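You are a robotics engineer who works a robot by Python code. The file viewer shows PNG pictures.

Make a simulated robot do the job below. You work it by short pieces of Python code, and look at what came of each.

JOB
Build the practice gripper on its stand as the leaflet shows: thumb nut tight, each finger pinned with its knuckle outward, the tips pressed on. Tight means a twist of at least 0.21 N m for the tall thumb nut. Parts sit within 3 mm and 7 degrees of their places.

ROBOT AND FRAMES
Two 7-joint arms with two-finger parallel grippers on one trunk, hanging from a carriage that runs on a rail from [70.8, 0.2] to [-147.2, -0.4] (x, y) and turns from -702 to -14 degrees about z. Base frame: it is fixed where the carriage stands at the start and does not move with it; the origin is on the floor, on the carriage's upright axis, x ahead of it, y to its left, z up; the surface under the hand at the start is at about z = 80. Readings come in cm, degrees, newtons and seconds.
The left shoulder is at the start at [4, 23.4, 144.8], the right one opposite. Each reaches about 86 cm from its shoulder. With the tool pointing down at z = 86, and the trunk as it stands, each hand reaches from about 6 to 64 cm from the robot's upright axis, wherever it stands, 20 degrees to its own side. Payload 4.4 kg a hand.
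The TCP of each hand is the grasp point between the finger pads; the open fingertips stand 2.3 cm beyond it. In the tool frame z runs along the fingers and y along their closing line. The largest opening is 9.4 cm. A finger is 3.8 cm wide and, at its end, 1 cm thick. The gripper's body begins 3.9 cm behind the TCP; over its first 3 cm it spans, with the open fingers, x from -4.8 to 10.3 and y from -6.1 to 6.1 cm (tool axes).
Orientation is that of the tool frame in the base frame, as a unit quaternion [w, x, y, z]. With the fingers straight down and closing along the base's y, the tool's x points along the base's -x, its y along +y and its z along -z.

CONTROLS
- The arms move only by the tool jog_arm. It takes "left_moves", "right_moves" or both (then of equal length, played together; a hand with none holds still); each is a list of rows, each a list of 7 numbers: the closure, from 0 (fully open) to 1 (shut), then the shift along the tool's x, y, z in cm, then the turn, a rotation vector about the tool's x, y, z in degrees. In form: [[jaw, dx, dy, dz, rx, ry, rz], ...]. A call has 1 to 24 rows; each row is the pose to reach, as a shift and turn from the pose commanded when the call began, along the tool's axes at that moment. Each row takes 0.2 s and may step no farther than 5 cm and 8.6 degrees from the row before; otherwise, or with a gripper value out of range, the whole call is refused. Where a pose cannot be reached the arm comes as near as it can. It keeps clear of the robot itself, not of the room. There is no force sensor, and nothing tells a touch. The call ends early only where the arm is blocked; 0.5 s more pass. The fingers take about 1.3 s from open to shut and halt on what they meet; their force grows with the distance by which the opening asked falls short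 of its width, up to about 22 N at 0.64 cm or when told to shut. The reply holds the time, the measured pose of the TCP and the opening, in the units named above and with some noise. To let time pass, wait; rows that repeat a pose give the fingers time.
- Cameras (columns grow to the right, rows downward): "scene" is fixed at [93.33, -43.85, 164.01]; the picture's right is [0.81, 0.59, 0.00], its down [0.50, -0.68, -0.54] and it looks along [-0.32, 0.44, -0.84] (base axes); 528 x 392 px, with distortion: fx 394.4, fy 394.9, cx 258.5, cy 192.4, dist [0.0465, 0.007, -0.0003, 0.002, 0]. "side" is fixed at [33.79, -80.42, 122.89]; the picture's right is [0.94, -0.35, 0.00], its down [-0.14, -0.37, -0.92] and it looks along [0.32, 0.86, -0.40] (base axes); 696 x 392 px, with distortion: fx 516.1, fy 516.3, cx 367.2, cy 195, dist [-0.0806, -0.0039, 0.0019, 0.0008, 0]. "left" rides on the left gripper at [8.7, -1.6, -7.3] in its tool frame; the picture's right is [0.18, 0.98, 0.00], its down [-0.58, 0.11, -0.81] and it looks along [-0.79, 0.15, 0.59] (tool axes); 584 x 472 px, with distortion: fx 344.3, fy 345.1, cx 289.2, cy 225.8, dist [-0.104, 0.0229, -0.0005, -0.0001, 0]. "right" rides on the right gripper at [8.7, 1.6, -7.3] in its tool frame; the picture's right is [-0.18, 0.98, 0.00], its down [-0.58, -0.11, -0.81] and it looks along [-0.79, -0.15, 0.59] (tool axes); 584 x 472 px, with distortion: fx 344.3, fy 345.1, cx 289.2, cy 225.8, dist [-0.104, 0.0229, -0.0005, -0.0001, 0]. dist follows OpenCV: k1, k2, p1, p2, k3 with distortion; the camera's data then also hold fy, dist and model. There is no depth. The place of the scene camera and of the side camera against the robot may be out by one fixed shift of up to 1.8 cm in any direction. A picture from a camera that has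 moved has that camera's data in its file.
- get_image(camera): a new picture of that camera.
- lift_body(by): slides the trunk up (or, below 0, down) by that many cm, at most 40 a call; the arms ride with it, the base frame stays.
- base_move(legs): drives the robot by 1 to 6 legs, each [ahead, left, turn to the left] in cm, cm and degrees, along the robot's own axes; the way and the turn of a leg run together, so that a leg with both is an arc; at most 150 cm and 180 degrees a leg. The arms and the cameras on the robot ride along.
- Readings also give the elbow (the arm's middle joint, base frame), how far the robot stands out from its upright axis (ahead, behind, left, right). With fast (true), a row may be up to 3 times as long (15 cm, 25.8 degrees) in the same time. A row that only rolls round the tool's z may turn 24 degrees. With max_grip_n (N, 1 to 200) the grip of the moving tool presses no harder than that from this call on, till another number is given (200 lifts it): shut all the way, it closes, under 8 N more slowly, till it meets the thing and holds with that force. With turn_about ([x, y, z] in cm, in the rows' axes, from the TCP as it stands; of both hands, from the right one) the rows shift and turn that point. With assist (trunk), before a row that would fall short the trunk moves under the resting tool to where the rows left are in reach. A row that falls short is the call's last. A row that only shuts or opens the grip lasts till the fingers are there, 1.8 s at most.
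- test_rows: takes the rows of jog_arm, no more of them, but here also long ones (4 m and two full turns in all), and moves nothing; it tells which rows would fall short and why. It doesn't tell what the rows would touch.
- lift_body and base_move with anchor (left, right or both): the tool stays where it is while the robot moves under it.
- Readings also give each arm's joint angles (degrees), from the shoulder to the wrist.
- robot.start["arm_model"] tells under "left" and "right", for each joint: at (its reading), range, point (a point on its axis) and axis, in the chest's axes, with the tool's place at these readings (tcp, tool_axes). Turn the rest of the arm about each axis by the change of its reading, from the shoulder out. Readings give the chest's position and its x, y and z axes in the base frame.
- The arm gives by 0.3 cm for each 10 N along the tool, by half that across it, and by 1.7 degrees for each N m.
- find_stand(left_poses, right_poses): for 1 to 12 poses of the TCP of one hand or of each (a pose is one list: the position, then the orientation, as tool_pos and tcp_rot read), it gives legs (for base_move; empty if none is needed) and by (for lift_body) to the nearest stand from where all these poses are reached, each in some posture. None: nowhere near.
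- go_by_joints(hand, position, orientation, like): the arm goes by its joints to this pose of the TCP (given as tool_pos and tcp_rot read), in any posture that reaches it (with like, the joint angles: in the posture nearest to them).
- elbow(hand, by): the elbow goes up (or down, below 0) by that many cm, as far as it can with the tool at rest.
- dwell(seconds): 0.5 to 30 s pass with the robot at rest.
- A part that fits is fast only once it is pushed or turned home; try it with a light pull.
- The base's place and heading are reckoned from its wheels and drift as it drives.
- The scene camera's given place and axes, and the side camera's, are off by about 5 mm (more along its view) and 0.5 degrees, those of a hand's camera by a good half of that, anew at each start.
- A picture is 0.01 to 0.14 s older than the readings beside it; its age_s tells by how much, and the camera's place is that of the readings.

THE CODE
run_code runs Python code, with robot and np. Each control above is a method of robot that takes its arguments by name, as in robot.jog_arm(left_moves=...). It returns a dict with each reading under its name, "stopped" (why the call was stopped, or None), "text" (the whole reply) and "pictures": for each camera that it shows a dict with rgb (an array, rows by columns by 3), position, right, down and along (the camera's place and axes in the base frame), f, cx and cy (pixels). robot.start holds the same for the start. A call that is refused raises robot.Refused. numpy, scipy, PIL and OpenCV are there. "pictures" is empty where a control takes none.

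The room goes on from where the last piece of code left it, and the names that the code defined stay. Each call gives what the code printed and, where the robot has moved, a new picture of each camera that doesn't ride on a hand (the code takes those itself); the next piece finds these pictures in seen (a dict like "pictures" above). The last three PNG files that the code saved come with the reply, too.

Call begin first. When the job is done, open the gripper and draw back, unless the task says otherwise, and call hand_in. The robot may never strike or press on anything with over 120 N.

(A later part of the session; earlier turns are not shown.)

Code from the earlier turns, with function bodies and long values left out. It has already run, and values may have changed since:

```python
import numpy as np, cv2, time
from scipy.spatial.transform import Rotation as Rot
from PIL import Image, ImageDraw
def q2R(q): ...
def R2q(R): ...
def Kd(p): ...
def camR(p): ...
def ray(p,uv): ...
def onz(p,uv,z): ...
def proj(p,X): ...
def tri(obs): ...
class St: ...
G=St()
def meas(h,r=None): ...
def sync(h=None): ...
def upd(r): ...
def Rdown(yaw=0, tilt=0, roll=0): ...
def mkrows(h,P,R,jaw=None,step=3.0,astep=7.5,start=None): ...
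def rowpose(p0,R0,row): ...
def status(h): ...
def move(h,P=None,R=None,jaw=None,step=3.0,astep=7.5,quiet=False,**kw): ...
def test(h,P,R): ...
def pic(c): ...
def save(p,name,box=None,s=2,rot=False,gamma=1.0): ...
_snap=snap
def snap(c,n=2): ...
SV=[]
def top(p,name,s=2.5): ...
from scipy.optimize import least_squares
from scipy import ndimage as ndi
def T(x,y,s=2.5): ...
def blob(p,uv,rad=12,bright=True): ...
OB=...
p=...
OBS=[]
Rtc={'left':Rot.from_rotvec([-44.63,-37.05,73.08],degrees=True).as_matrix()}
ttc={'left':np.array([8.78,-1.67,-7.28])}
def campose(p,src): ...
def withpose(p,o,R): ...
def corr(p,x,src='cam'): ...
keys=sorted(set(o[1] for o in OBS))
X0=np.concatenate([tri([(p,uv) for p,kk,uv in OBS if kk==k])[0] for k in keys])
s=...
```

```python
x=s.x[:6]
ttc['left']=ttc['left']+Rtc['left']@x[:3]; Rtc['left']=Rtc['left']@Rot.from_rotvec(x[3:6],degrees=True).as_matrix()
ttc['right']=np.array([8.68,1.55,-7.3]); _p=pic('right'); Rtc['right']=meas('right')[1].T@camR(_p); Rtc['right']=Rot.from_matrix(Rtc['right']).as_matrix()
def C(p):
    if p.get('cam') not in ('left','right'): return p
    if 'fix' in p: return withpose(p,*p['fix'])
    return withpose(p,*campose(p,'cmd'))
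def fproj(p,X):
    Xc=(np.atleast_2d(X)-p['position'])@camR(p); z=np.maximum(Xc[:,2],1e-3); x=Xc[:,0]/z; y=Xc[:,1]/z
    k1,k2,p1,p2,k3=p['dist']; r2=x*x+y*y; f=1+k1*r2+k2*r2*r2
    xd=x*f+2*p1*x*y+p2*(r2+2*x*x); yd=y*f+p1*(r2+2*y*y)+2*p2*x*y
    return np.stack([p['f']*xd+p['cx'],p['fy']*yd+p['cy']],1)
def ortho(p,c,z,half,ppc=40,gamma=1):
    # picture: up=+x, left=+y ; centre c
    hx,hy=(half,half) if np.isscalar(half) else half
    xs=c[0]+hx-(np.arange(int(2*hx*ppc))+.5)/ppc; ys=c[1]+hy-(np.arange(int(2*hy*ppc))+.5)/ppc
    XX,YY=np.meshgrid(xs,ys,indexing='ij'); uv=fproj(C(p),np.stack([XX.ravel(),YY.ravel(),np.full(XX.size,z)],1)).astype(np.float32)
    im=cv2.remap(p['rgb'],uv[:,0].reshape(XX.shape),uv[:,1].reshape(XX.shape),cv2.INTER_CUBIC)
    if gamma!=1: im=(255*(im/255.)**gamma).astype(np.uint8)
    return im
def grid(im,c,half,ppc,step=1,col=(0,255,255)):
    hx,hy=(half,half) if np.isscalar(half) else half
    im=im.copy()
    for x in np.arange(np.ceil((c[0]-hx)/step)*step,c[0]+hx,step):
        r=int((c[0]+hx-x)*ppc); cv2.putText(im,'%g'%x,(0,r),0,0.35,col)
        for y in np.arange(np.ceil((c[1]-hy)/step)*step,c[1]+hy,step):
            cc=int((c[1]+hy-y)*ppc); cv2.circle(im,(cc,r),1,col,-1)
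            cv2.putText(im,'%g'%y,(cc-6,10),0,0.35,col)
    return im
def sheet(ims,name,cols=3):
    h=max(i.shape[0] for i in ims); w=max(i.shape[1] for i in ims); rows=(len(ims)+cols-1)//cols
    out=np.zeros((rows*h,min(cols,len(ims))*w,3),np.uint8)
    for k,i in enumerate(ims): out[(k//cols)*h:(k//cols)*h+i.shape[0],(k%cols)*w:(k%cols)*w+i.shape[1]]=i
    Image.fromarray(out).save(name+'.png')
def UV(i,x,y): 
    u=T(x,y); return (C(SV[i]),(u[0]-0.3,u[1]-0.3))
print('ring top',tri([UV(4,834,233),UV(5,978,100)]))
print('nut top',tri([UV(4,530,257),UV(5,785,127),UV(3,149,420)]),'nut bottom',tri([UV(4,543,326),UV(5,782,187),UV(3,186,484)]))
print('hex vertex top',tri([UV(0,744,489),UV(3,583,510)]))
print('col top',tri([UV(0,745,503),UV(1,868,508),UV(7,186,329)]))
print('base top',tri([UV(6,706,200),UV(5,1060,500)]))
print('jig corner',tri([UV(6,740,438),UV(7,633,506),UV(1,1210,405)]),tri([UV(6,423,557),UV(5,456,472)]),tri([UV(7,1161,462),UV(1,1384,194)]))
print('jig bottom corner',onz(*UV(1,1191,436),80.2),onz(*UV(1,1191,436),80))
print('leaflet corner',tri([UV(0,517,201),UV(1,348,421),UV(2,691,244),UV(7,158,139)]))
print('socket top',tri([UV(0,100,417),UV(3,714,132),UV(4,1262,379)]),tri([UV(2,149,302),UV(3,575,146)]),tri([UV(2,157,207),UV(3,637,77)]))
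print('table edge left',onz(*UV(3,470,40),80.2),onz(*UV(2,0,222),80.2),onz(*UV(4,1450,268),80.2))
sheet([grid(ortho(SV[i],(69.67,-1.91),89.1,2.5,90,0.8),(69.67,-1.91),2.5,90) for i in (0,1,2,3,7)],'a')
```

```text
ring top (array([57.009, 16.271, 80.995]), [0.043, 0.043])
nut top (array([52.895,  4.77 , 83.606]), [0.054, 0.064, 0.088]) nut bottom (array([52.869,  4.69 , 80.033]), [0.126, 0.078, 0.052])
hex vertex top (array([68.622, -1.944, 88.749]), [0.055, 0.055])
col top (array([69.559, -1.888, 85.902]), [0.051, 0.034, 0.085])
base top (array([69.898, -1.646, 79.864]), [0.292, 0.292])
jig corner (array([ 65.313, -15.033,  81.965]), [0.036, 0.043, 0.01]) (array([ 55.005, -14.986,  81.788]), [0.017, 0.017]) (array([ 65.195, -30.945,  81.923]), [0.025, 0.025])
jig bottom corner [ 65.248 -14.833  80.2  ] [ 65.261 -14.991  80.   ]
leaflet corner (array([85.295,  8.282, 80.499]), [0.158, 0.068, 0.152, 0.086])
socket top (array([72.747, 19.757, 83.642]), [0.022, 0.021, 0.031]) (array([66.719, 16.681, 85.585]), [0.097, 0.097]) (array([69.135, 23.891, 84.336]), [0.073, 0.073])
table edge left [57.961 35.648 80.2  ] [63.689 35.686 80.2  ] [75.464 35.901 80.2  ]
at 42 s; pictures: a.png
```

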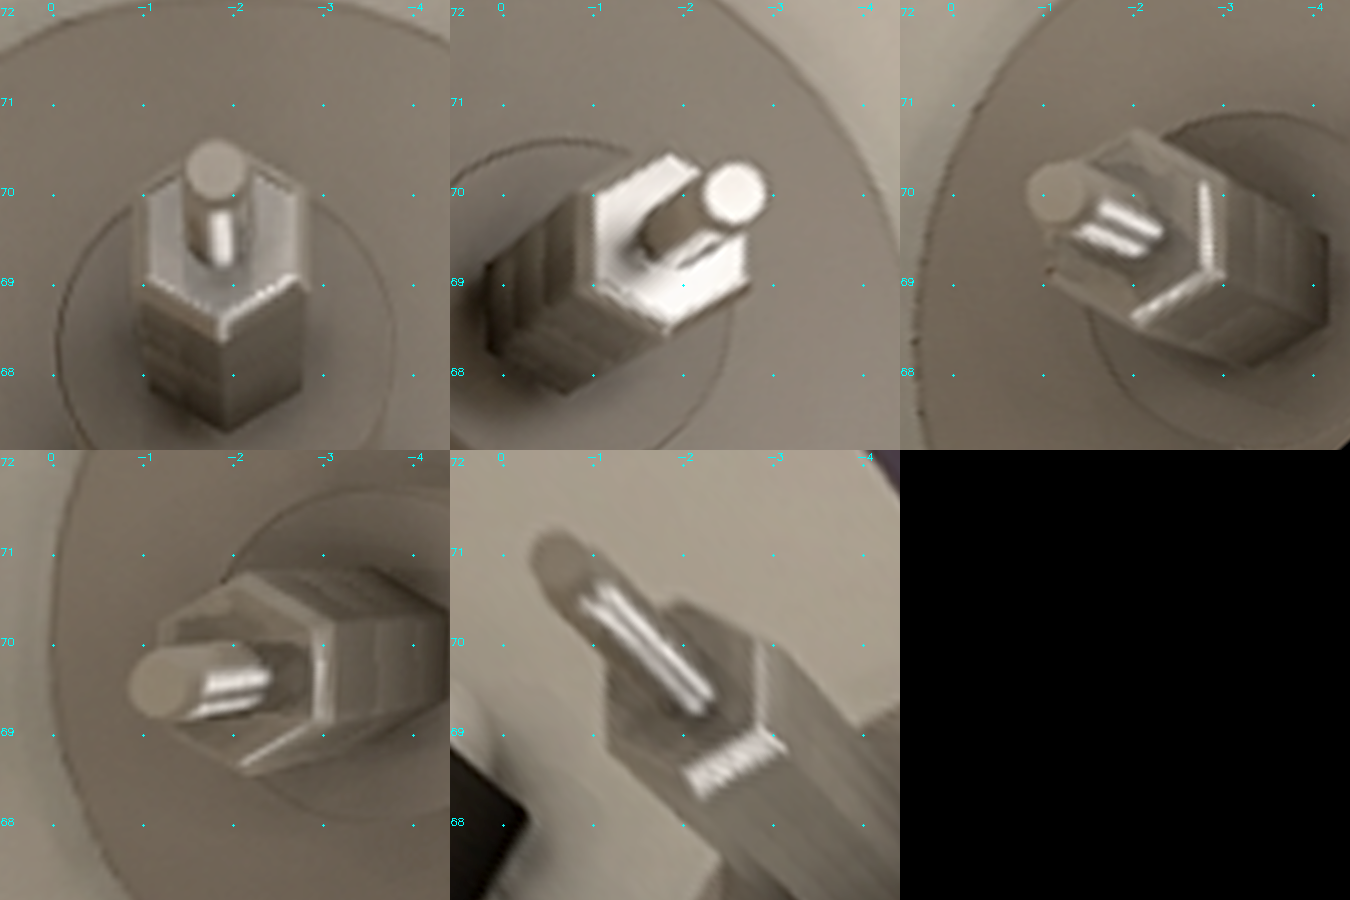

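```python
def Rz(a): return Rot.from_euler('z',a,degrees=True).as_matrix()
def circ(c,r,n=40,a0=0,a1=360,R=np.eye(3)):
    a=np.radians(a0+(a1-a0)*(np.arange(n)+.5)/n)
    X=np.stack([r*np.cos(a),r*np.sin(a),0*a],1); Tn=np.stack([-np.sin(a),np.cos(a),0*a],1)
    return np.array(c)+X@R.T, Tn@R.T
def seg(a,b,n=6,m=0.12):
    a=np.array(a,float);b=np.array(b,float); t=np.linspace(m,1-m,n)[:,None]; d=(b-a)/np.linalg.norm(b-a)
    return a+t*(b-a), np.tile(d,(n,1))
def poly(P,n=6,closed=True,m=0.12):
    return cat([seg(P[i],P[(i+1)%len(P)],n,m) for i in range(len(P)-(0 if closed else 1))])
def cat(L): return np.concatenate([l[0] for l in L]),np.concatenate([l[1] for l in L])
def rect(c,a,hx,hy): return [np.array(c)+Rz(a)@np.array([sx*hx,sy*hy,0]) for sx,sy in((1,1),(-1,1),(-1,-1),(1,-1))]
def ngon(c,a,r,n=6): return [np.array(c)+Rz(a+360/n*i)@np.array([r,0,0]) for i in range(n)]
def hitbox(o,X,P,R,lo,hi):
    ol=R.T@(o-P); d=(X-o)@R
    d=np.where(np.abs(d)<1e-9,1e-9,d)
    t1=(np.array(lo)-ol)/d; t2=(np.array(hi)-ol)/d
    tn=np.minimum(t1,t2).max(1); tf=np.maximum(t1,t2).min(1)
    return (tn<tf)&(tf>0)&(tn<0.995)
def hitcyl(o,X,c,r,z0,z1):
    t=np.linspace(0.3,0.99,140)[None,:,None]; Q=o+(X-o)[:,None,:]*t
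    return ((np.hypot(Q[...,0]-c[0],Q[...,1]-c[1])<r)&(Q[...,2]>z0)&(Q[...,2]<z1)).any(1)
def gripocc(o,X,P,R,gap,m=0.15):
    h=hitbox(o,X,P,R,[-4.8,-6.6,-12],[2.1+m,6.6,-3.7+m])
    for s in(1,-1):
        ys=sorted([s*(gap/2-m),s*(gap/2+1.2+m)]); h|=hitbox(o,X,P,R,[-1.9-m,ys[0],-4],[1.9+m,ys[1],2.3+m])
        ys=sorted([s*(gap/2-m),s*(gap/2+1.7+m)]); h|=hitbox(o,X,P,R,[-1.9-m,ys[0],-4],[1.9+m,ys[1],0.2+m])
    return h
def prep(p):
    if 'lin' not in p:
        p['lin']=cv2.GaussianBlur(np.sqrt(p['rgb'].astype(np.float32)/255.),(0,0),0.6)
    return p['lin']
def search(p,q,X,Tn,w,th=0.012):
    uv=fproj(q,X); t=fproj(q,X+0.01*Tn)-uv; t/=np.linalg.norm(t,axis=1,keepdims=True)+1e-12; n=np.stack([-t[:,1],t[:,0]],1)
    s=np.arange(-w-0.5,w+0.51,0.25); im=prep(p); pr=0
    for k in(-1,0,1):
        pts=(uv[:,None,:]+s[None,:,None]*n[:,None,:]+k*t[:,None,:]).astype(np.float32)
        pr=pr+cv2.remap(im,pts[...,0],pts[...,1],cv2.INTER_CUBIC,borderMode=cv2.BORDER_REPLICATE)/3
    g=np.linalg.norm(pr[:,4:]-pr[:,:-4],axis=2)/np.sqrt(3); s2=s[2:-2]
    sc=g*np.exp(-0.5*(s2/(w*0.9))**2); k=sc.argmax(1); ok=(k>0)&(k<len(s2)-1); k=np.clip(k,1,len(s2)-2); i=np.arange(len(k))
    a,b,c=g[i,k-1],g[i,k],g[i,k+1]; den=a-2*b+c; off=s2[k]+0.25*np.clip(np.where(den<-1e-9,0.5*(a-c)/np.minimum(den,-1e-9),0),-1,1)
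    H,W=im.shape[:2]; ok&=(b>th)&(uv[:,0]>3)&(uv[:,0]<W-4)&(uv[:,1]>3)&(uv[:,1]<H-4)
    return uv+off[:,None]*n,n,ok
def visible(p,q,X,occ=None):
    o=np.array(q['position']); v=((X-o)@q['along']>0.5*np.linalg.norm(X-o,axis=1))
    if p.get('cam') in('left','right'):
        v&=~gripocc(o,X,*p['cmd'],p['gap'])
    if occ: v&=~occ(o,X,p)
    return v
def efit(views,model,x0,sig,camf=None,occ=None,ws=(4,2.5,1.5,1.5),verbose=True):
    # model(x,p,o)->(X,T,mask) ; camf(x,i,p)->camera dict
    x=np.array(x0,float); x0=x.copy(); sig=np.array(sig,float); camf=camf or (lambda x,i,p:C(p)); fr=sig>0
    for w in ws:
        M=[]
        for i,p in enumerate(views):
            q=camf(x,i,p); X,Tn,m=model(x,p,np.array(q['position'])); t,n,ok=search(p,q,X,Tn,w)
            ok&=m&visible(p,q,X,occ); M.append((t[ok],n[ok],ok,np.array(q['position'])))
        def f(y):
            xx=x.copy(); xx[fr]=y; r=[]
            for i,p in enumerate(views):
                t,n,ok,o=M[i]
                if ok.sum()==0: continue
                X=model(xx,p,o)[0][ok]; r.append(((fproj(camf(xx,i,p),X)-t)*n).sum(1))
            r=np.concatenate(r); sc=0.25*w
            r=np.sign(r)*sc*np.sqrt(np.log1p((r/sc)**2))
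            return np.r_[r/0.7,(y-x0[fr])/sig[fr]]
        s=least_squares(f,x[fr],x_scale=sig[fr],max_nfev=12); x[fr]=s.x
    r=s.fun[:-fr.sum()]*0.7; sd=np.zeros(len(x)); sd[fr]=np.sqrt(np.diag(np.linalg.inv(s.jac.T@s.jac)))
    if verbose: print('n',[int(m[2].sum()) for m in M],'mad',round(float(np.median(np.abs(r))),3))
    return x,sd
def overlay(p,X,m=None,pad=14,size=450,gamma=0.7,q=None,col=(0,255,0),ctr=None,half=None):
    q=q or C(p); uv=fproj(q,X)
    if m is not None: uv=uv[m]
    if ctr is None:
        lo=uv.min(0);hi=uv.max(0); c=(lo+hi)/2; hf=max(hi-lo)/2+pad
    else:
        c=fproj(q,np.array(ctr,float))[0]; hf=half
    s=size/(2*hf); A=np.array([[-s,0,size/2+s*c[0]],[0,-s,size/2+s*c[1]]])
    if p.get('cam') not in('left','right'): A=np.array([[s,0,size/2-s*c[0]],[0,s,size/2-s*c[1]]])
    im=cv2.warpAffine((255*(p['rgb']/255.)**gamma).astype(np.uint8),A,(size,size),flags=cv2.INTER_CUBIC)
    for u in uv@A[:,:2].T+A[:,2]:
        if abs(u).max()<1e4: cv2.circle(im,(int(u[0]*16),int(u[1]*16)),18,col,-1,cv2.LINE_AA,4)
    return im
move('left',[62,-10,95],Rdown(-10,25))
p=snap('left'); SV.append(p); top(p,'a',1.5)
move('left',[62,-22,95],Rdown(-60,20,15))
p=snap('left'); SV.append(p); top(p,'b',1.5)
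move('left',[66,-8,99],Rdown(-110,-15,-20))
p=snap('left'); SV.append(p); top(p,'c',1.5)
```

```text
left pos [61.9  -9.99 94.93] err [-0.1   0.01 -0.07] aerr [-0.1   0.09 -0.13] gap 9.42 q [20.4, 16.8, -81.1, 107.3, -2.2, -94.2, 90.6] elb [61.01, 23.33, 110.86] t 43.6
left pos [ 61.81 -21.83  94.74] err [-0.19  0.17 -0.26] aerr [ 0.05 -0.27  0.1 ] gap 9.42 q [36.5, 2.3, -94.3, 89.8, 11.3, -85.0, 51.7] elb [66.06, 11.47, 114.76] t 45.6
left pos [65.99 -7.91 98.92] err [-0.01  0.09 -0.08] aerr [ 0.11 -0.08 -0.18] gap 9.42 q [50.4, 15.8, -93.8, 94.7, 68.0, -97.6, -9.0] elb [74.79, 17.44, 121.14] t 48.2
at 48 s; pictures: scene, side, a.png, b.png, c.png
```

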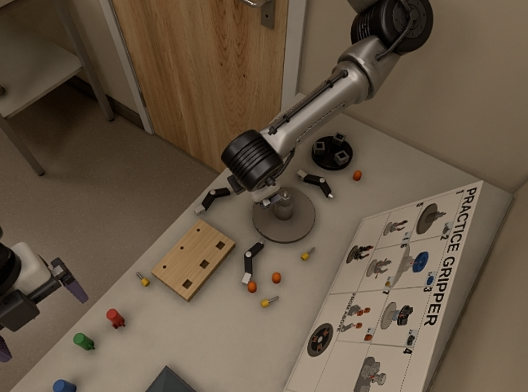

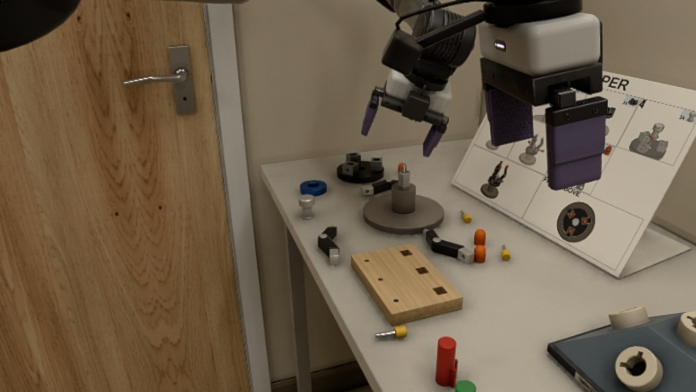

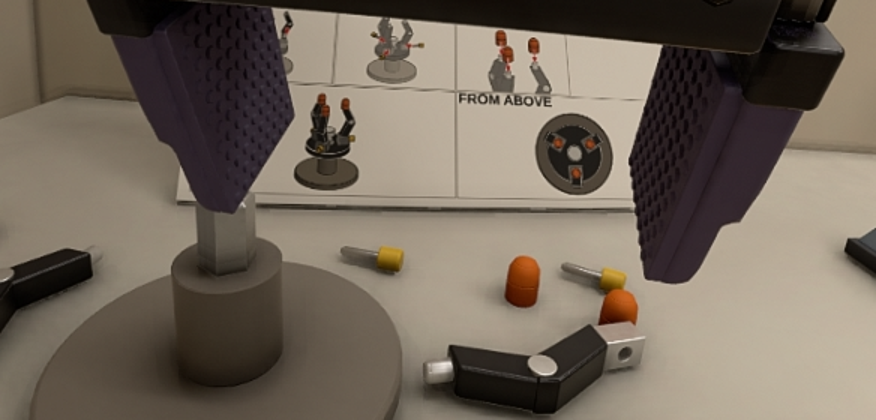

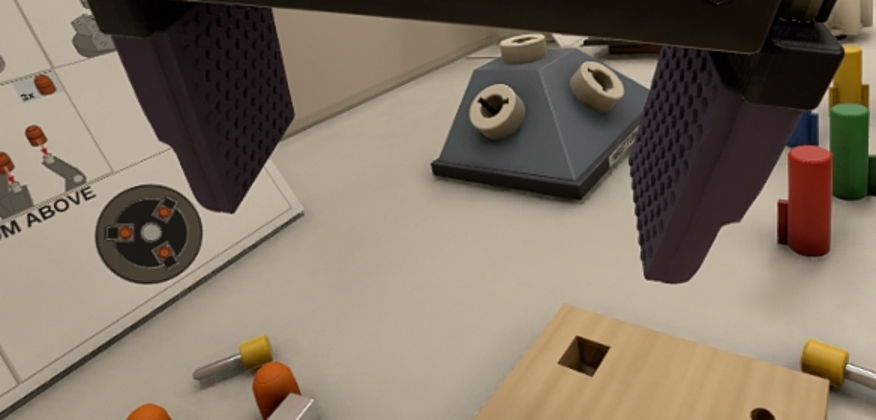

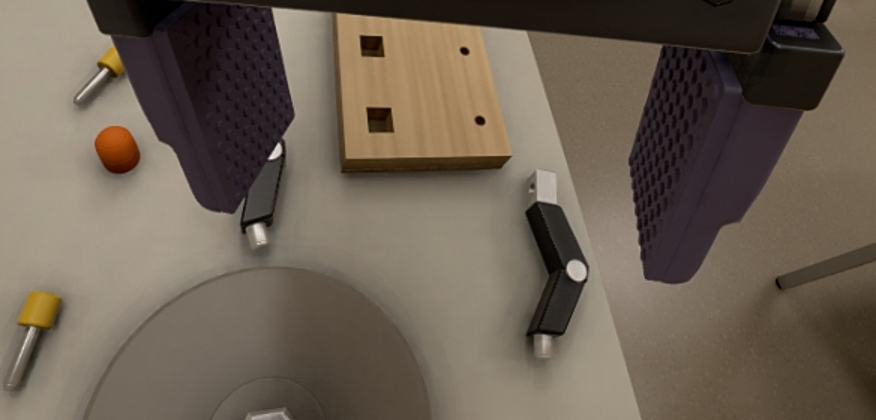

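```python
def lmove(P=None,R=None,jaw=None,chunk=3,step=3.0,astep=7.5,lim=30.5):
    h='left'
    P=G.cmd[h][0].copy() if P is None else np.array(P,float); R=G.cmd[h][1].copy() if R is None else R
    while True:
        rows=mkrows(h,P,R,jaw,step,astep); ey=G.last['left_elbow'][1]
        k=chunk*2 if ey<20 else (chunk if ey<27 else 1)
        more=len(rows)>k; rows=rows[:k]
        r=upd(robot.jog_arm(left_moves=rows)); G.jaw[h]=rows[-1][0]; G.cmd[h]=rowpose(*G.cmd[h],rows[-1])
        if r.get('stopped'): print(r['text']); status(h); return False
        if r['left_elbow'][1]>lim:
            r=upd(robot.elbow(hand='left',by=-2)); print('elbow lowered',r['left_elbow'])
            if r['left_elbow'][1]>lim+0.5: print('elbow too far out; stop'); status(h); return False
        if not more: break
    status(h); return True
lmove([68,-8,103],Rdown(20,0))
lmove([72,14,103],Rdown(50,0))
SR=[]
move('right',[62,-20,99],Rdown(15,0))
p=snap('right',3); SR.append(p); top(p,'a',1.5)
move('right',[66,-16,99],Rdown(80,0))
p=snap('right',3); SR.append(p); top(p,'b',1.5)
move('right',[62,-14,99],Rdown(-40,-5))
p=snap('right',3); SR.append(p); top(p,'c',1.5)
```

```text
left pos [ 67.87  -7.85 102.81] err [-0.13  0.15 -0.19] aerr [-0.02  0.11 -0.08] gap 9.42 q [32.8, 22.5, -70.0, 112.5, 39.2, -101.0, 115.3] elb [69.06, 24.69, 115.27] t 53.9
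elbow lowered [65.5, 32.48, 115.19]
elbow too far out; stop
left pos [ 69.25   0.29 102.73] err [-0.25  0.04 -0.27] aerr [-0.03  0.11 -0.29] gap 9.42 q [23.0, 32.7, -59.4, 120.6, 37.0, -101.3, 117.7] elb [65.5, 32.48, 115.19] t 55.8
right pos [ 61.95 -20.05  98.99] err [-0.05 -0.05 -0.01] aerr [-0.03  0.23  0.17] gap 9.41 q [19.2, 26.0, -58.7, 113.1, 30.3, -99.7, 27.7] elb [37.01, -41.03, 112.59] t 58.4
right pos [ 65.76 -16.01  98.92] err [-0.24 -0.01 -0.08] aerr [-0.24  0.1   0.34] gap 9.41 q [35.3, 22.6, -76.0, 105.8, 39.5, -92.8, -25.3] elb [45.57, -41.27, 115.97] t 60.7
right pos [ 61.88 -13.95  99.  ] err [-0.12  0.05  0.  ] aerr [0.05 0.1  0.08] gap 9.41 q [7.7, 10.3, -46.0, 110.1, 18.4, -109.3, 71.1] elb [34.67, -30.02, 108.19] t 64.6
at 65 s; pictures: scene, side, a.png, b.png, c.png
```

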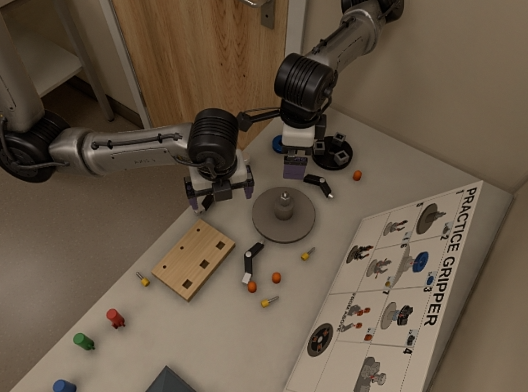

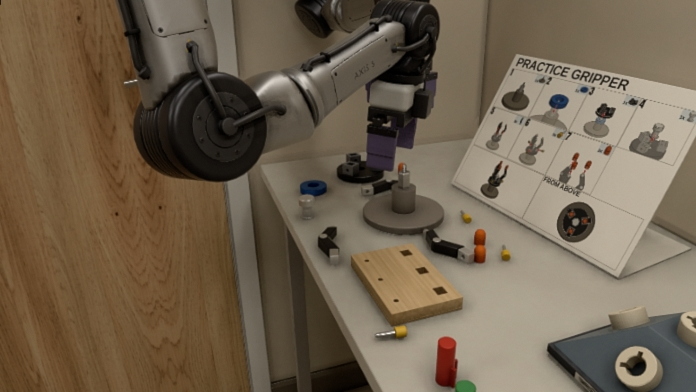

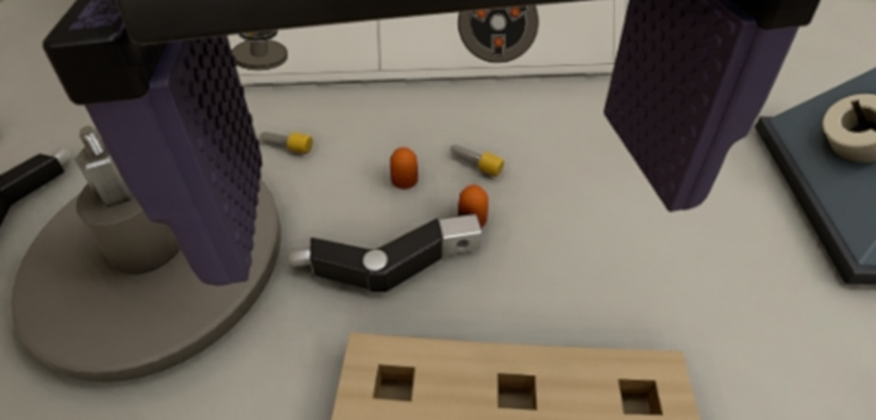

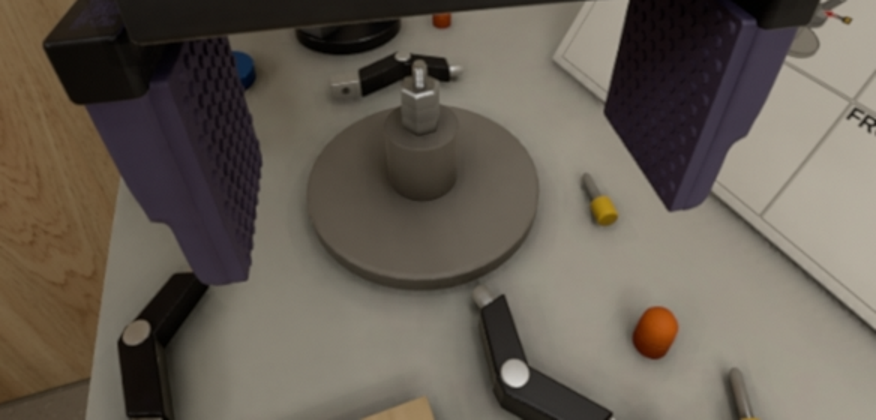

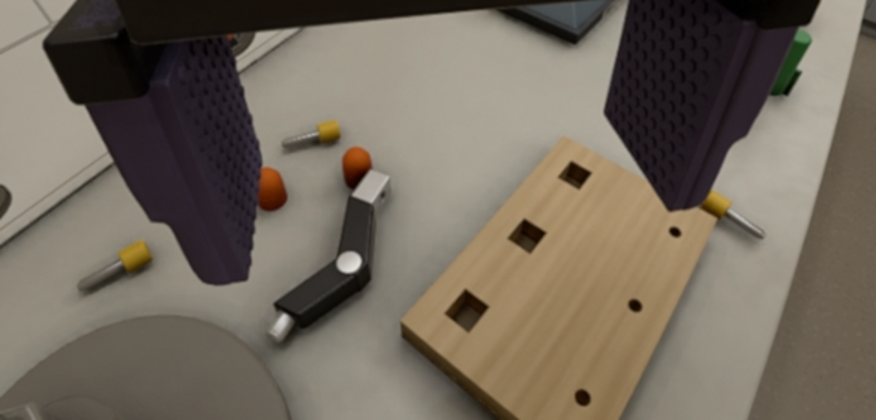

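```python
AM=robot.start['arm_model']
def chest():
    return np.array(G.last['chest position'],float), Rot.from_matrix(np.array(G.last['chest axes'],float)).as_matrix()
def FK(h,q,ch=None):
    m=AM[h]; R=np.eye(3); t=np.zeros(3); pts=[];axs=[]
    for i in range(7):
        a=np.array(m['axis'][i]); a=a/np.linalg.norm(a); p=np.array(m['point'][i])
        pts.append(R@p+t); axs.append(R@a)
        Ri=Rot.from_rotvec(a*np.radians(q[i]-m['at'][i])).as_matrix()
        t=R@(p-Ri@p)+t; R=R@Ri
    cp,cR=ch or chest()
    return cp+cR@(R@np.array(m['tcp'])+t), cR@R@np.array(m['tool_axes']), np.array(pts)@cR.T+cp, np.array(axs)@cR.T
for h in ['left','right']:
    P,R,pts,ax=FK(h,G.last[h+'_joint angles']); print(P,meas(h)[0],Rot.from_matrix(R@meas(h)[1].T).as_rotvec(degrees=True),pts[3],G.last[h+'_elbow'])
print(G.last['chest axes'],chest()[1])
move('right',[60,-26,102],Rdown(-20,0))
r=upd(robot.elbow(hand='left',by=-6)); print(r['text'])
```

```text
[ 60.686  23.229 102.759] [ 69.26   0.32 102.73] [-0.053  0.074 40.49 ] [ 36.932  45.353 115.024] [65.5, 32.48, 115.19]
[64.396  7.577 98.947] [ 61.88 -13.95  99.  ] [ 0.077  0.023 40.301] [ 54.167 -22.166 108.141] [34.67, -30.02, 108.19]
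[[0.9382, -0.3461, 0.0], [0.3461, 0.9382, 0.0002], [-0.0001, -0.0002, 1.0]] [[ 0.938 -0.346  0.   ]
 [ 0.346  0.938  0.   ]
 [-0.    -0.     1.   ]]
right pos [ 60.01 -26.   101.98] err [ 0.01  0.   -0.02] aerr [ 0.06  0.34 -0.04] gap 9.41 q [10.2, 28.8, -42.3, 120.3, 29.5, -106.0, 51.2] elb [31.69, -41.2, 111.93] t 66.0
clock: 67.2
left_tool_pos: [69.37, 0.29, 102.88]
left_tcp_rot: [-0.001, -0.267, 0.964, 0.0]
left_finger_gap: 9.42
left_joint angles: [6.6, 19.6, -37.7, 120.5, 21.3, -112.2, 97.4]
left_elbow: [55.95, 28.48, 109.44]
right_tool_pos: [60.13, -25.92, 101.93]
right_tcp_rot: [-0.003, 0.174, 0.985, -0.001]
right_finger_gap: 9.41
right_joint angles: [10.2, 28.7, -42.4, 120.2, 29.4, -106.0, 51.2]
right_elbow: [32.0, -41.06, 111.78]
trunk travel left (down, up): [-58.5, 18.5]
robot x, y, heading: [34.42, -0.33, -20.2]
stands out: [39.1, 9.4, 41.8, 47.5]
chest position: [34.06, 0.17, 144.78]
chest axes: [[0.9382, -0.3461, 0.0002], [0.3461, 0.9382, 0.0002], [-0.0002, -0.0001, 1.0]]
at 67 s; pictures: scene, side
```

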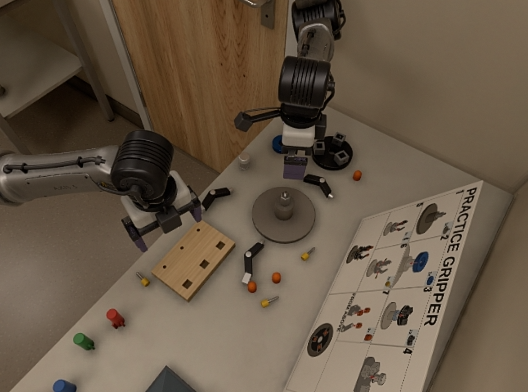

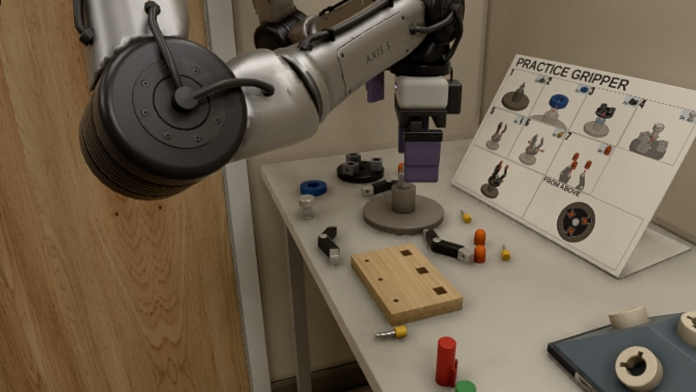

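```python
def chest():
    return np.array(G.last['chest position'],float), Rot.from_matrix(np.array(G.last['chest axes'],float).T).as_matrix()
def IK(h,q,P,R,ch=None,it=30):
    q=np.array(q,float); rg=np.array(AM[h]['range']); ch=ch or chest()
    for k in range(it):
        p,r,pts,ax=FK(h,q,ch); e=np.r_[(P-p)/100,Rot.from_matrix(R@r.T).as_rotvec()*0.3]
        if np.linalg.norm(e)<1e-5: break
        J=np.concatenate([np.cross(ax,(p-pts)/100).T,ax.T*0.3]); w=np.ones(7)
        for _ in range(3):
            Jw=J*w; dq=np.degrees(Jw.T@np.linalg.solve(Jw@Jw.T+1e-5*np.eye(6),e))*w
            bad=((q+dq<rg[:,0])|(q+dq>rg[:,1]))&(w>0)
            if not bad.any(): break
            w[bad]=0
        q=np.clip(q+dq*min(1,10/max(abs(dq).max(),1e-9)),rg[:,0],rg[:,1])
    return q,np.linalg.norm(e)*100,pts[3]
def predict(h,way,q=None,start=None,ch=None):
    q=np.array(q if q is not None else G.last[h+'_joint angles'],float); cur=start or G.cmd[h]
    for P,R in way:
        ys=[];es=[]
        for row in mkrows(h,P,R,start=cur):
            q,e,el=IK(h,q,*rowpose(*cur,row),ch=ch); ys.append(el[1]); es.append(e)
        cur=(np.array(P,float),R); print('  ->',np.round(P,1),'q',q.round(0),'elb',el.round(1),'max y',round(max(ys),1),'err',round(max(es),2))
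    return q
class Halt(Exception): pass
_move=move
def lmove(P=None,R=None,jaw=None,chunk=3,step=3.0,astep=7.5,lim=29.5):
    h='left'
    P=G.cmd[h][0].copy() if P is None else np.array(P,float); R=G.cmd[h][1].copy() if R is None else R
    while True:
        rows=mkrows(h,P,R,jaw,step,astep); ey=G.last['left_elbow'][1]
        k=chunk*2 if ey<16 else (chunk if ey<24 else (2 if ey<27 else 1))
        more=len(rows)>k; rows=rows[:k]
        r=upd(robot.jog_arm(left_moves=rows)); G.jaw[h]=rows[-1][0]; G.cmd[h]=rowpose(*G.cmd[h],rows[-1])
        if r.get('stopped'): print(r['text']); status(h); raise Halt('stopped')
        if r['left_elbow'][1]>lim and r['left_elbow'][1]>ey:
            e0=r['left_elbow']; r=upd(robot.elbow(hand='left',by=-6)); print('elbow lowered',e0,r['left_elbow'])
            if r['left_elbow'][1]>lim+1.5: status(h); raise Halt('elbow too far out')
        if not more: break
    status(h); return True
def move(h,*a,**k):
    if not _move(h,*a,**k): raise Halt('stopped')
P,R,pts,ax=FK('left',G.last['left_joint angles']); print(P,pts[3])
predict('left',[([76,6,100],Rdown(60,0)),([74,16,100],Rdown(60,0))])
```

```text
[ 69.381   0.429 102.784] [ 55.838  28.594 109.394]
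  -> [ 76   6 100] q [   3.   20.  -23.  113.   20. -107.  110.] elb [ 54.6  29.8 109.4] max y 29.8 err 0.0
  -> [ 74  16 100] q [  -8.   30.  -13.  121.   27. -102.  106.] elb [ 50.5  38.3 111.9] max y 38.3 err 0.0
at 67 s; pictures: none, as the robot has not moved
```

```python
def family(h,P,R,ch=None,q0=None,show=True,dstep=12):
    ch=ch or chest(); rg=np.array(AM[h]['range']); P=np.array(P,float)
    seeds=[q0 if q0 is not None else G.last[h+'_joint angles']]+[[10,10,-20,100,10,-90,s] for s in(0,100,-100)]+[[40,20,-70,90,40,-80,s] for s in(0,100,-100)]
    for sd in seeds:
        q,e,el=IK(h,sd,P,R,ch,80)
        if e<0.02: break
    else:
        print('no IK',e); return []
    out=[(q,el)]
    for sgn in(1,-1):
        qq=q.copy(); prev=None; L=[]
        for k in range(60):
            p,r,pts,ax=FK(h,qq,ch); J=np.concatenate([np.cross(ax,(p-pts)/100).T,ax.T*0.3]); n=np.linalg.svd(J)[2][-1]
            if prev is None: n=n*sgn*np.sign(n[2])
            elif n@prev<0: n=-n
            prev=n; q2=qq+n*dstep
            if (q2<rg[:,0]).any() or (q2>rg[:,1]).any(): break
            qq,e,el=IK(h,q2,P,R,ch)
            if e>0.02: break
            L.append((qq.copy(),el))
        out=out+L if sgn==1 else L[::-1]+out
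    if show:
        for q,el in out[::max(1,len(out)//6)]+[out[-1]]: print('   ',q.round(0),el.round(1))
    return out
for P,R in [([57,16.3,83],Rdown(30)),([69.8,20,83.5],Rdown(60)),([69.7,-1.9,92],Rdown(30)),([72,12,98],Rdown(40))]:
    print(P); family('left',P,R)
```

```text
[57, 16.3, 83]
    [  48.   37. -137.  106.   16.  -51.  167.] [ 73.3  32.9 122.1]
    [  32.   45. -113.  106.   17.  -55.  147.] [ 67.5  39.1 120.1]
    [ 13.  48. -88. 106.  17. -60. 130.] [ 60.8  42.7 118.1]
    [ -5.  45. -63. 106.  15. -64. 114.] [ 53.2  44.  116.1]
    [-21.  35. -39. 106.  12. -68.  95.] [ 44.2  42.4 114.1]
    [-31.  19. -18. 106.   6. -71.  74.] [ 35.1  36.6 112.5]
    [-34.  -0.  -0. 106.  -0. -73.  50.] [ 28.8  26.8 111.9]
    [-31. -20.  18. 106.  -7. -71.  27.] [ 27.2  15.2 112.7]
    [-31. -20.  18. 106.  -7. -71.  27.] [ 27.2  15.2 112.7]
[69.8, 20, 83.5]
    [  54.   47. -130.   97.   34.  -38.  170.] [ 74.4  37.5 126.9]
    [  37.   52. -105.   97.   36.  -46.  153.] [ 69.3  41.8 124.1]
    [ 18.  53. -78.  97.  35. -54. 140.] [ 63.6  44.  121.1]
    [  1.  47. -52.  97.  32. -61. 126.] [ 57.1  44.2 117.6]
    [-12.  36. -28.  97.  26. -70. 109.] [ 49.4  41.5 113.6]
    [-18.  19.  -7.  97.  16. -77.  90.] [ 42.4  34.5 110. ]
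    [-17.   0.  12.  97.   4. -81.  69.] [ 38.5  24.5 108.1]
    [-11. -16.  31.  97.  -8. -80.  48.] [ 38.9  13.8 108.5]
    [ -7. -21.  38.  97. -12. -79.  41.] [ 40.   10.5 109.1]
[69.7, -1.9, 92]
    [  78.   11. -146.  102.   54.  -39.  165.] [ 81.3  13.3 134.7]
    [  66.   23. -126.  102.   52.  -55.  149.] [ 79.8  21.6 128.5]
    [  49.   30. -103.  102.   45.  -69.  135.] [ 75.1  27.2 122. ]
    [ 31.  30. -79. 102.  37. -80. 121.] [ 68.5  29.8 116.1]
    [ 15.  24. -56. 102.  26. -90. 106.] [ 60.4  29.3 111.2]
    [  2.  12. -36. 102.  11. -96.  88.] [ 51.6  25.3 107.9]
    [ -6.  -3. -18. 102.  -5. -97.  67.] [ 43.9  18.2 107.4]
    [ -9. -21.  -1. 102. -21. -92.  47.] [ 38.9   8.9 109.8]
    [ -9. -21.  -1. 102. -21. -92.  47.] [ 38.9   8.9 109.8]
[72, 12, 98]
    [  83.   40. -145.  119.   46.  -45.  161.] [ 81.4  31.7 138.6]
    [  61.   52. -114.  119.   47.  -62.  142.] [ 75.6  39.6 131.4]
    [ 34.  54. -80. 119.  44. -75. 128.] [ 68.9  42.8 124.8]
    [  8.  46. -47. 119.  36. -88. 112.] [ 60.4  42.4 117.7]
    [  -7.   26.  -20.  119.   22. -101.   89.] [ 50.   35.9 110.6]
    [ -12.    2.    0.  119.    2. -107.   61.] [ 42.1  23.4 107.5]
    [  -7.  -23.   20.  119.  -19. -103.   32.] [ 39.8   8.7 109.8]
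    [  -7.  -23.   20.  119.  -19. -103.   32.] [ 39.8   8.7 109.8]
at 67 s; pictures: none, as the robot has not moved
```

```python
G.ep={'left':0,'right':0}
for p in SV: p['ep']=('left',0)
for p in SR: p['ep']=('right',0)
def gbj(h,P,R,like):
    q,e,el=IK(h,like,np.array(P,float),R,it=80)
    q0=np.array(G.last[h+'_joint angles']); path=[FK(h,q0+(q-q0)*t) for t in np.linspace(0,1,11)]
    print('gbj ik err',round(e,2),'q',q.round(0),'max elbow y',round(max(x[2][3][1] for x in path),1),'min z',round(min(x[0][2] for x in path),1))
    if h=='left' and max(x[2][3][1] for x in path)>max(31,G.last['left_elbow'][1]+.5): raise Halt('elbow')
    r=upd(robot.go_by_joints(hand=h,position=[float(v) for v in P],orientation=R2q(R),like=[float(v) for v in q]))
    G.cmd[h]=(np.array(P,float),R); G.ep[h]=1; status(h)
    if r.get('stopped'): raise Halt(r['text'])
def snap(c,n=2):
    p=_snap(c,n); p['tcp']=meas(c); p['cmd']=G.cmd[c]; p['q']=G.last[c+'_joint angles']; p['gap']=G.last[c+'_finger_gap']; p['ep']=(c,G.ep[c]); return p
gbj('left',[68,10,100],Rdown(30),[-10,-5,5,117,-3,-106,45])
p=snap('left'); SV.append(p); top(p,'a',2)
gbj('right',[60,-28,100],Rdown(0),G.last['right_joint angles'])
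p=snap('right',3); SR.append(p)
lmove([69,13,97],Rdown(80,-8))
p=snap('left'); SV.append(p); top(p,'b',2)
lmove([66,17,97],Rdown(140,-5))
p=snap('left'); SV.append(p); top(p,'c',2)
```

```text
gbj ik err 0.0 q [ -16.   -7.    0.  126.   -7. -110.   46.] max elbow y 28.6 min z 100.0
left pos [ 68.09   9.96 100.02] err [ 0.09 -0.04  0.02] aerr [-0.22 -0.06  0.02] gap 9.42 q [-15.9, -7.6, 0.9, 125.7, -7.2, -109.3, 44.8] elb [37.49, 18.66, 108.25] t 69.0
gbj ik err 0.0 q [ 13.  34. -47. 117.  33. -99.  33.] max elbow y -41.2 min z 100.0
right pos [ 60.09 -27.98  99.92] err [ 0.09  0.02 -0.08] aerr [0.   0.11 0.  ] gap 9.41 q [13.0, 33.9, -46.7, 117.1, 33.0, -98.8, 33.0] elb [31.91, -44.49, 113.56] t 70.2
left pos [69.1  13.12 96.93] err [ 0.1   0.12 -0.07] aerr [-0.04  0.2   0.07] gap 9.42 q [-15.6, -10.7, 13.4, 121.3, 1.7, -104.6, 84.9] elb [37.21, 17.36, 108.64] t 72.8
left pos [65.96 16.95 97.24] err [-0.04 -0.05  0.24] aerr [-0.18  0.19 -0.04] gap 9.42 q [-23.8, -10.1, 14.5, 127.2, 0.1, -97.7, 142.8] elb [32.87, 19.6, 109.93] t 76.0
at 76 s; pictures: scene, side, a.png, b.png, c.png
```

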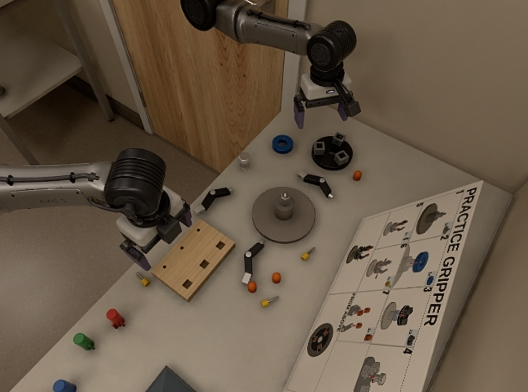

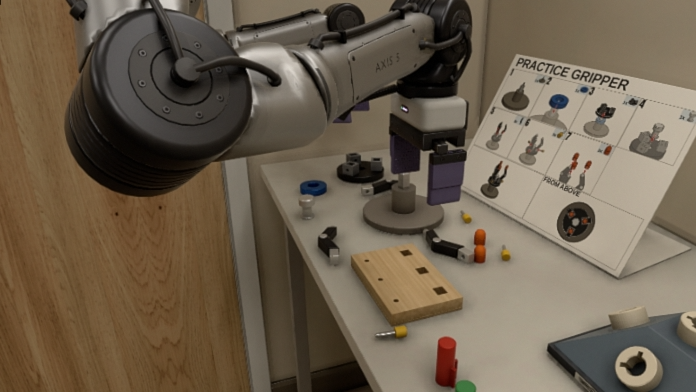

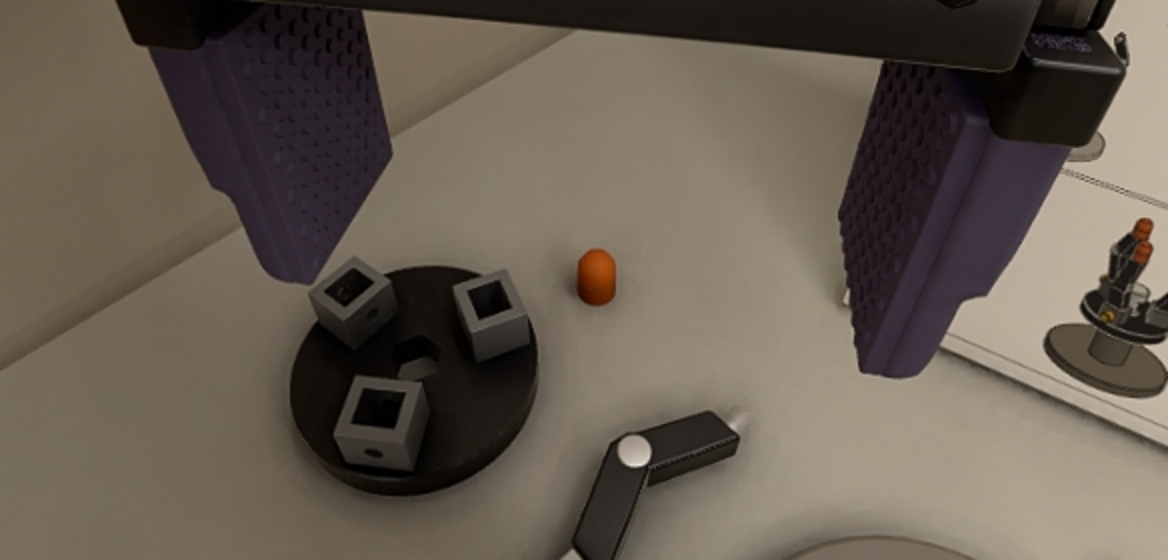

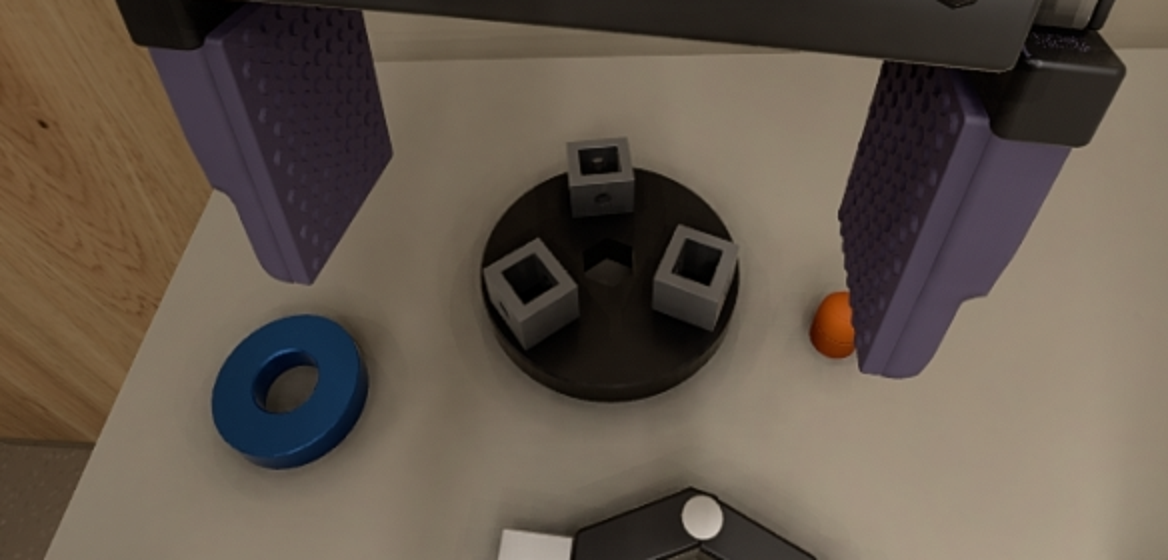

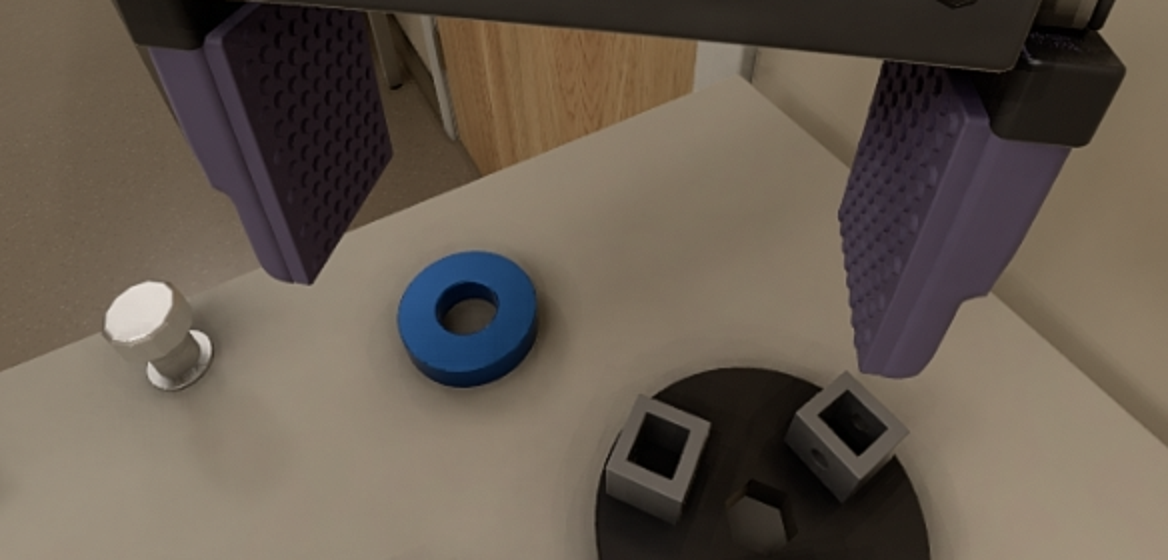

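```python
lmove([72,14,100],Rdown(40,0))
for P,R in [([60,-30,95],Rdown(50,22)),([62,-24,98],Rdown(130,0)),([66,-12,99],Rdown(40,-15,10)),([60,-14,96],Rdown(-10,15,-20)),([58,-24,97],Rdown(-70,-5))]:
    move('right',P,R); SR.append(snap('right',3))
move('right',[58,-36,104],Rdown(0,0))
for P,R in [([68,4,99],Rdown(-60,0)),([66,-8,97],Rdown(-70,10)),([62,-12,97],Rdown(30,20,-15))]:
    lmove(P,R); SV.append(snap('left'))
sheet([np.rot90(p['rgb'][:260],2) for p in SR[3:]+SV[-3:]],'a',3)
```

```text
elbow lowered [40.35, 29.72, 108.36] [39.02, 25.27, 108.09]
elbow lowered [43.2, 29.87, 108.21] [41.78, 26.89, 107.87]
left pos [ 72.03  14.1  100.07] err [0.03 0.1  0.07] aerr [-0.15  0.07 -0.12] gap 9.42 q [-11.9, 11.5, -3.0, 122.5, 11.5, -109.5, 69.4] elb [44.19, 29.07, 108.32] t 83.7
right pos [ 60.1  -30.01  95.03] err [ 0.1  -0.01  0.03] aerr [ 0.   -0.02  0.26] gap 9.41 q [13.3, 46.5, -54.7, 110.5, 44.9, -58.8, -20.8] elb [28.5, -49.67, 118.39] t 85.6
right pos [ 62.13 -24.03  98.07] err [ 0.13 -0.03  0.07] aerr [0.04 0.36 0.2 ] gap 9.41 q [37.5, 36.5, -80.4, 111.8, 43.3, -84.4, -76.4] elb [41.6, -48.75, 119.66] t 88.3
right pos [ 66.08 -11.97  98.82] err [ 0.08  0.03 -0.18] aerr [ 0.08  0.19 -0.06] gap 9.41 q [39.3, 12.8, -77.7, 93.2, 54.5, -102.7, 14.7] elb [50.33, -36.67, 116.44] t 91.3
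right pos [ 60.06 -14.03  96.14] err [ 0.06 -0.03  0.14] aerr [ 0.09 -0.12 -0.02] gap 9.41 q [25.8, 18.2, -84.5, 108.5, 6.8, -107.2, 69.1] elb [41.78, -37.2, 112.02] t 93.6
right pos [ 58.06 -24.09  96.94] err [ 0.06 -0.09 -0.06] aerr [-0.05 -0.07 -0.02] gap 9.41 q [7.1, 29.7, -45.6, 115.3, 30.8, -96.5, 101.6] elb [29.65, -40.94, 111.63] t 96.1
right pos [ 57.99 -35.95 103.97] err [-0.01  0.05 -0.03] aerr [-0.    0.23 -0.11] gap 9.41 q [22.5, 52.1, -53.7, 121.9, 47.8, -89.8, 36.7] elb [30.81, -53.61, 122.32] t 98.6
elbow lowered [44.49, 30.04, 108.44] [43.45, 27.05, 107.77]
elbow lowered [45.71, 29.99, 108.8] [43.96, 27.34, 107.74]
elbow lowered [46.83, 30.08, 108.36] [44.56, 27.58, 108.16]
elbow lowered [49.01, 29.66, 108.12] [46.67, 27.28, 107.95]
left pos [68.14  4.03 99.07] err [0.14 0.03 0.07] aerr [ 0.1  -0.06  0.16] gap 9.42 q [-7.1, 12.2, -24.1, 120.1, 8.5, -108.5, -11.3] elb [46.67, 27.28, 107.95] t 109.9
left pos [65.98 -7.76 97.  ] err [-0.02  0.24  0.  ] aerr [ 0.25  0.16 -0.06] gap 9.42 q [-2.5, 4.5, -35.4, 110.1, 4.5, -95.9, -13.2] elb [47.03, 21.5, 107.19] t 112.1
left pos [ 61.98 -11.98  96.92] err [-0.02  0.02 -0.08] aerr [-0.04 -0.06  0.05] gap 9.42 q [-13.9, -8.9, -39.3, 106.5, -34.5, -84.1, 86.6] elb [37.02, 15.75, 108.64] t 116.6
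at 117 s; pictures: scene, side, a.png
```

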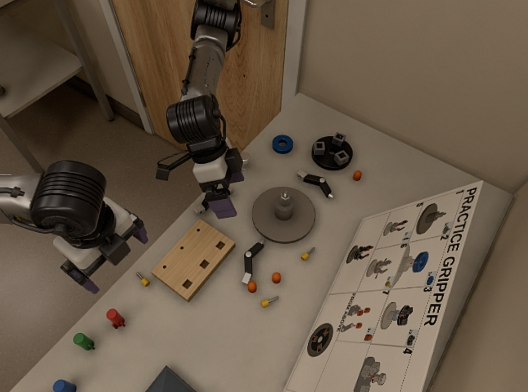

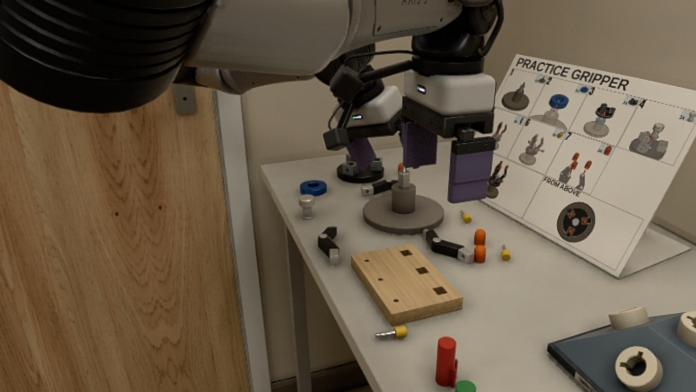

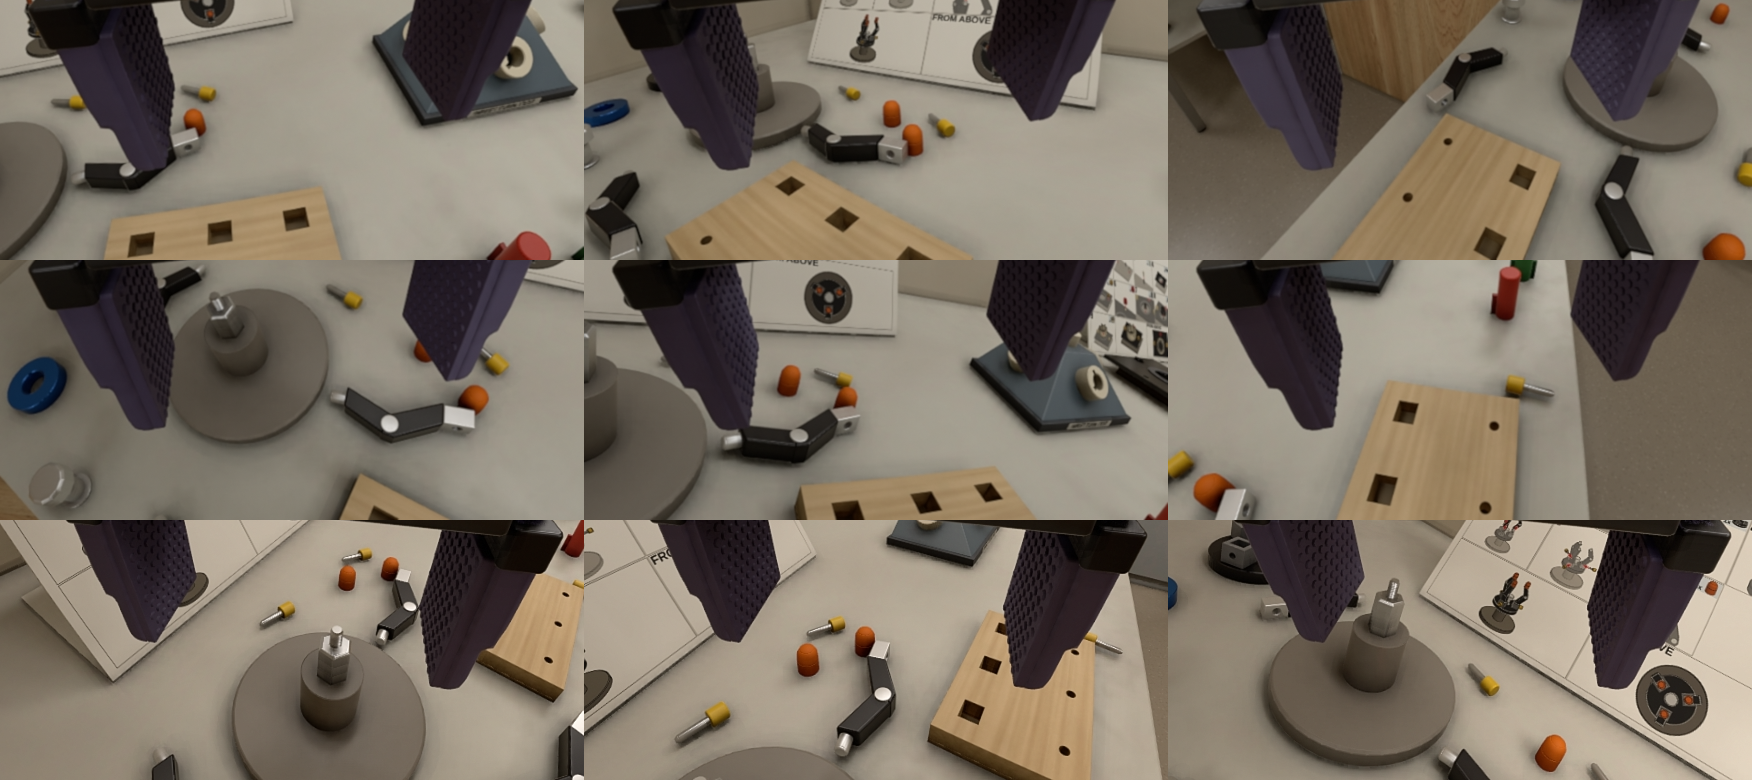

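```python
print(len(SV),len(SR))
ims=[grid(ortho(SV[i],(69.5,20),83.5,5,45,0.6),(69.5,20),5,45) for i in (11,12,13)]
ims+=[grid(ortho(SV[i],(69.5,20),81.3,5,45,0.5),(69.5,20),5,45) for i in (11,12)]
ims+=[grid(ortho(SV[12],(57,16.3),81.0,5,45,0.8),(57,16.3),5,45)]
sheet(ims,'a')
sheet([grid(ortho(SV[i],(69.6,-1.9),81.0,8,28,0.8),(69.6,-1.9),8,28,2) for i in (0,14,16)],'b')
```

```text
17 9
at 117 s; pictures: a.png, b.png
```

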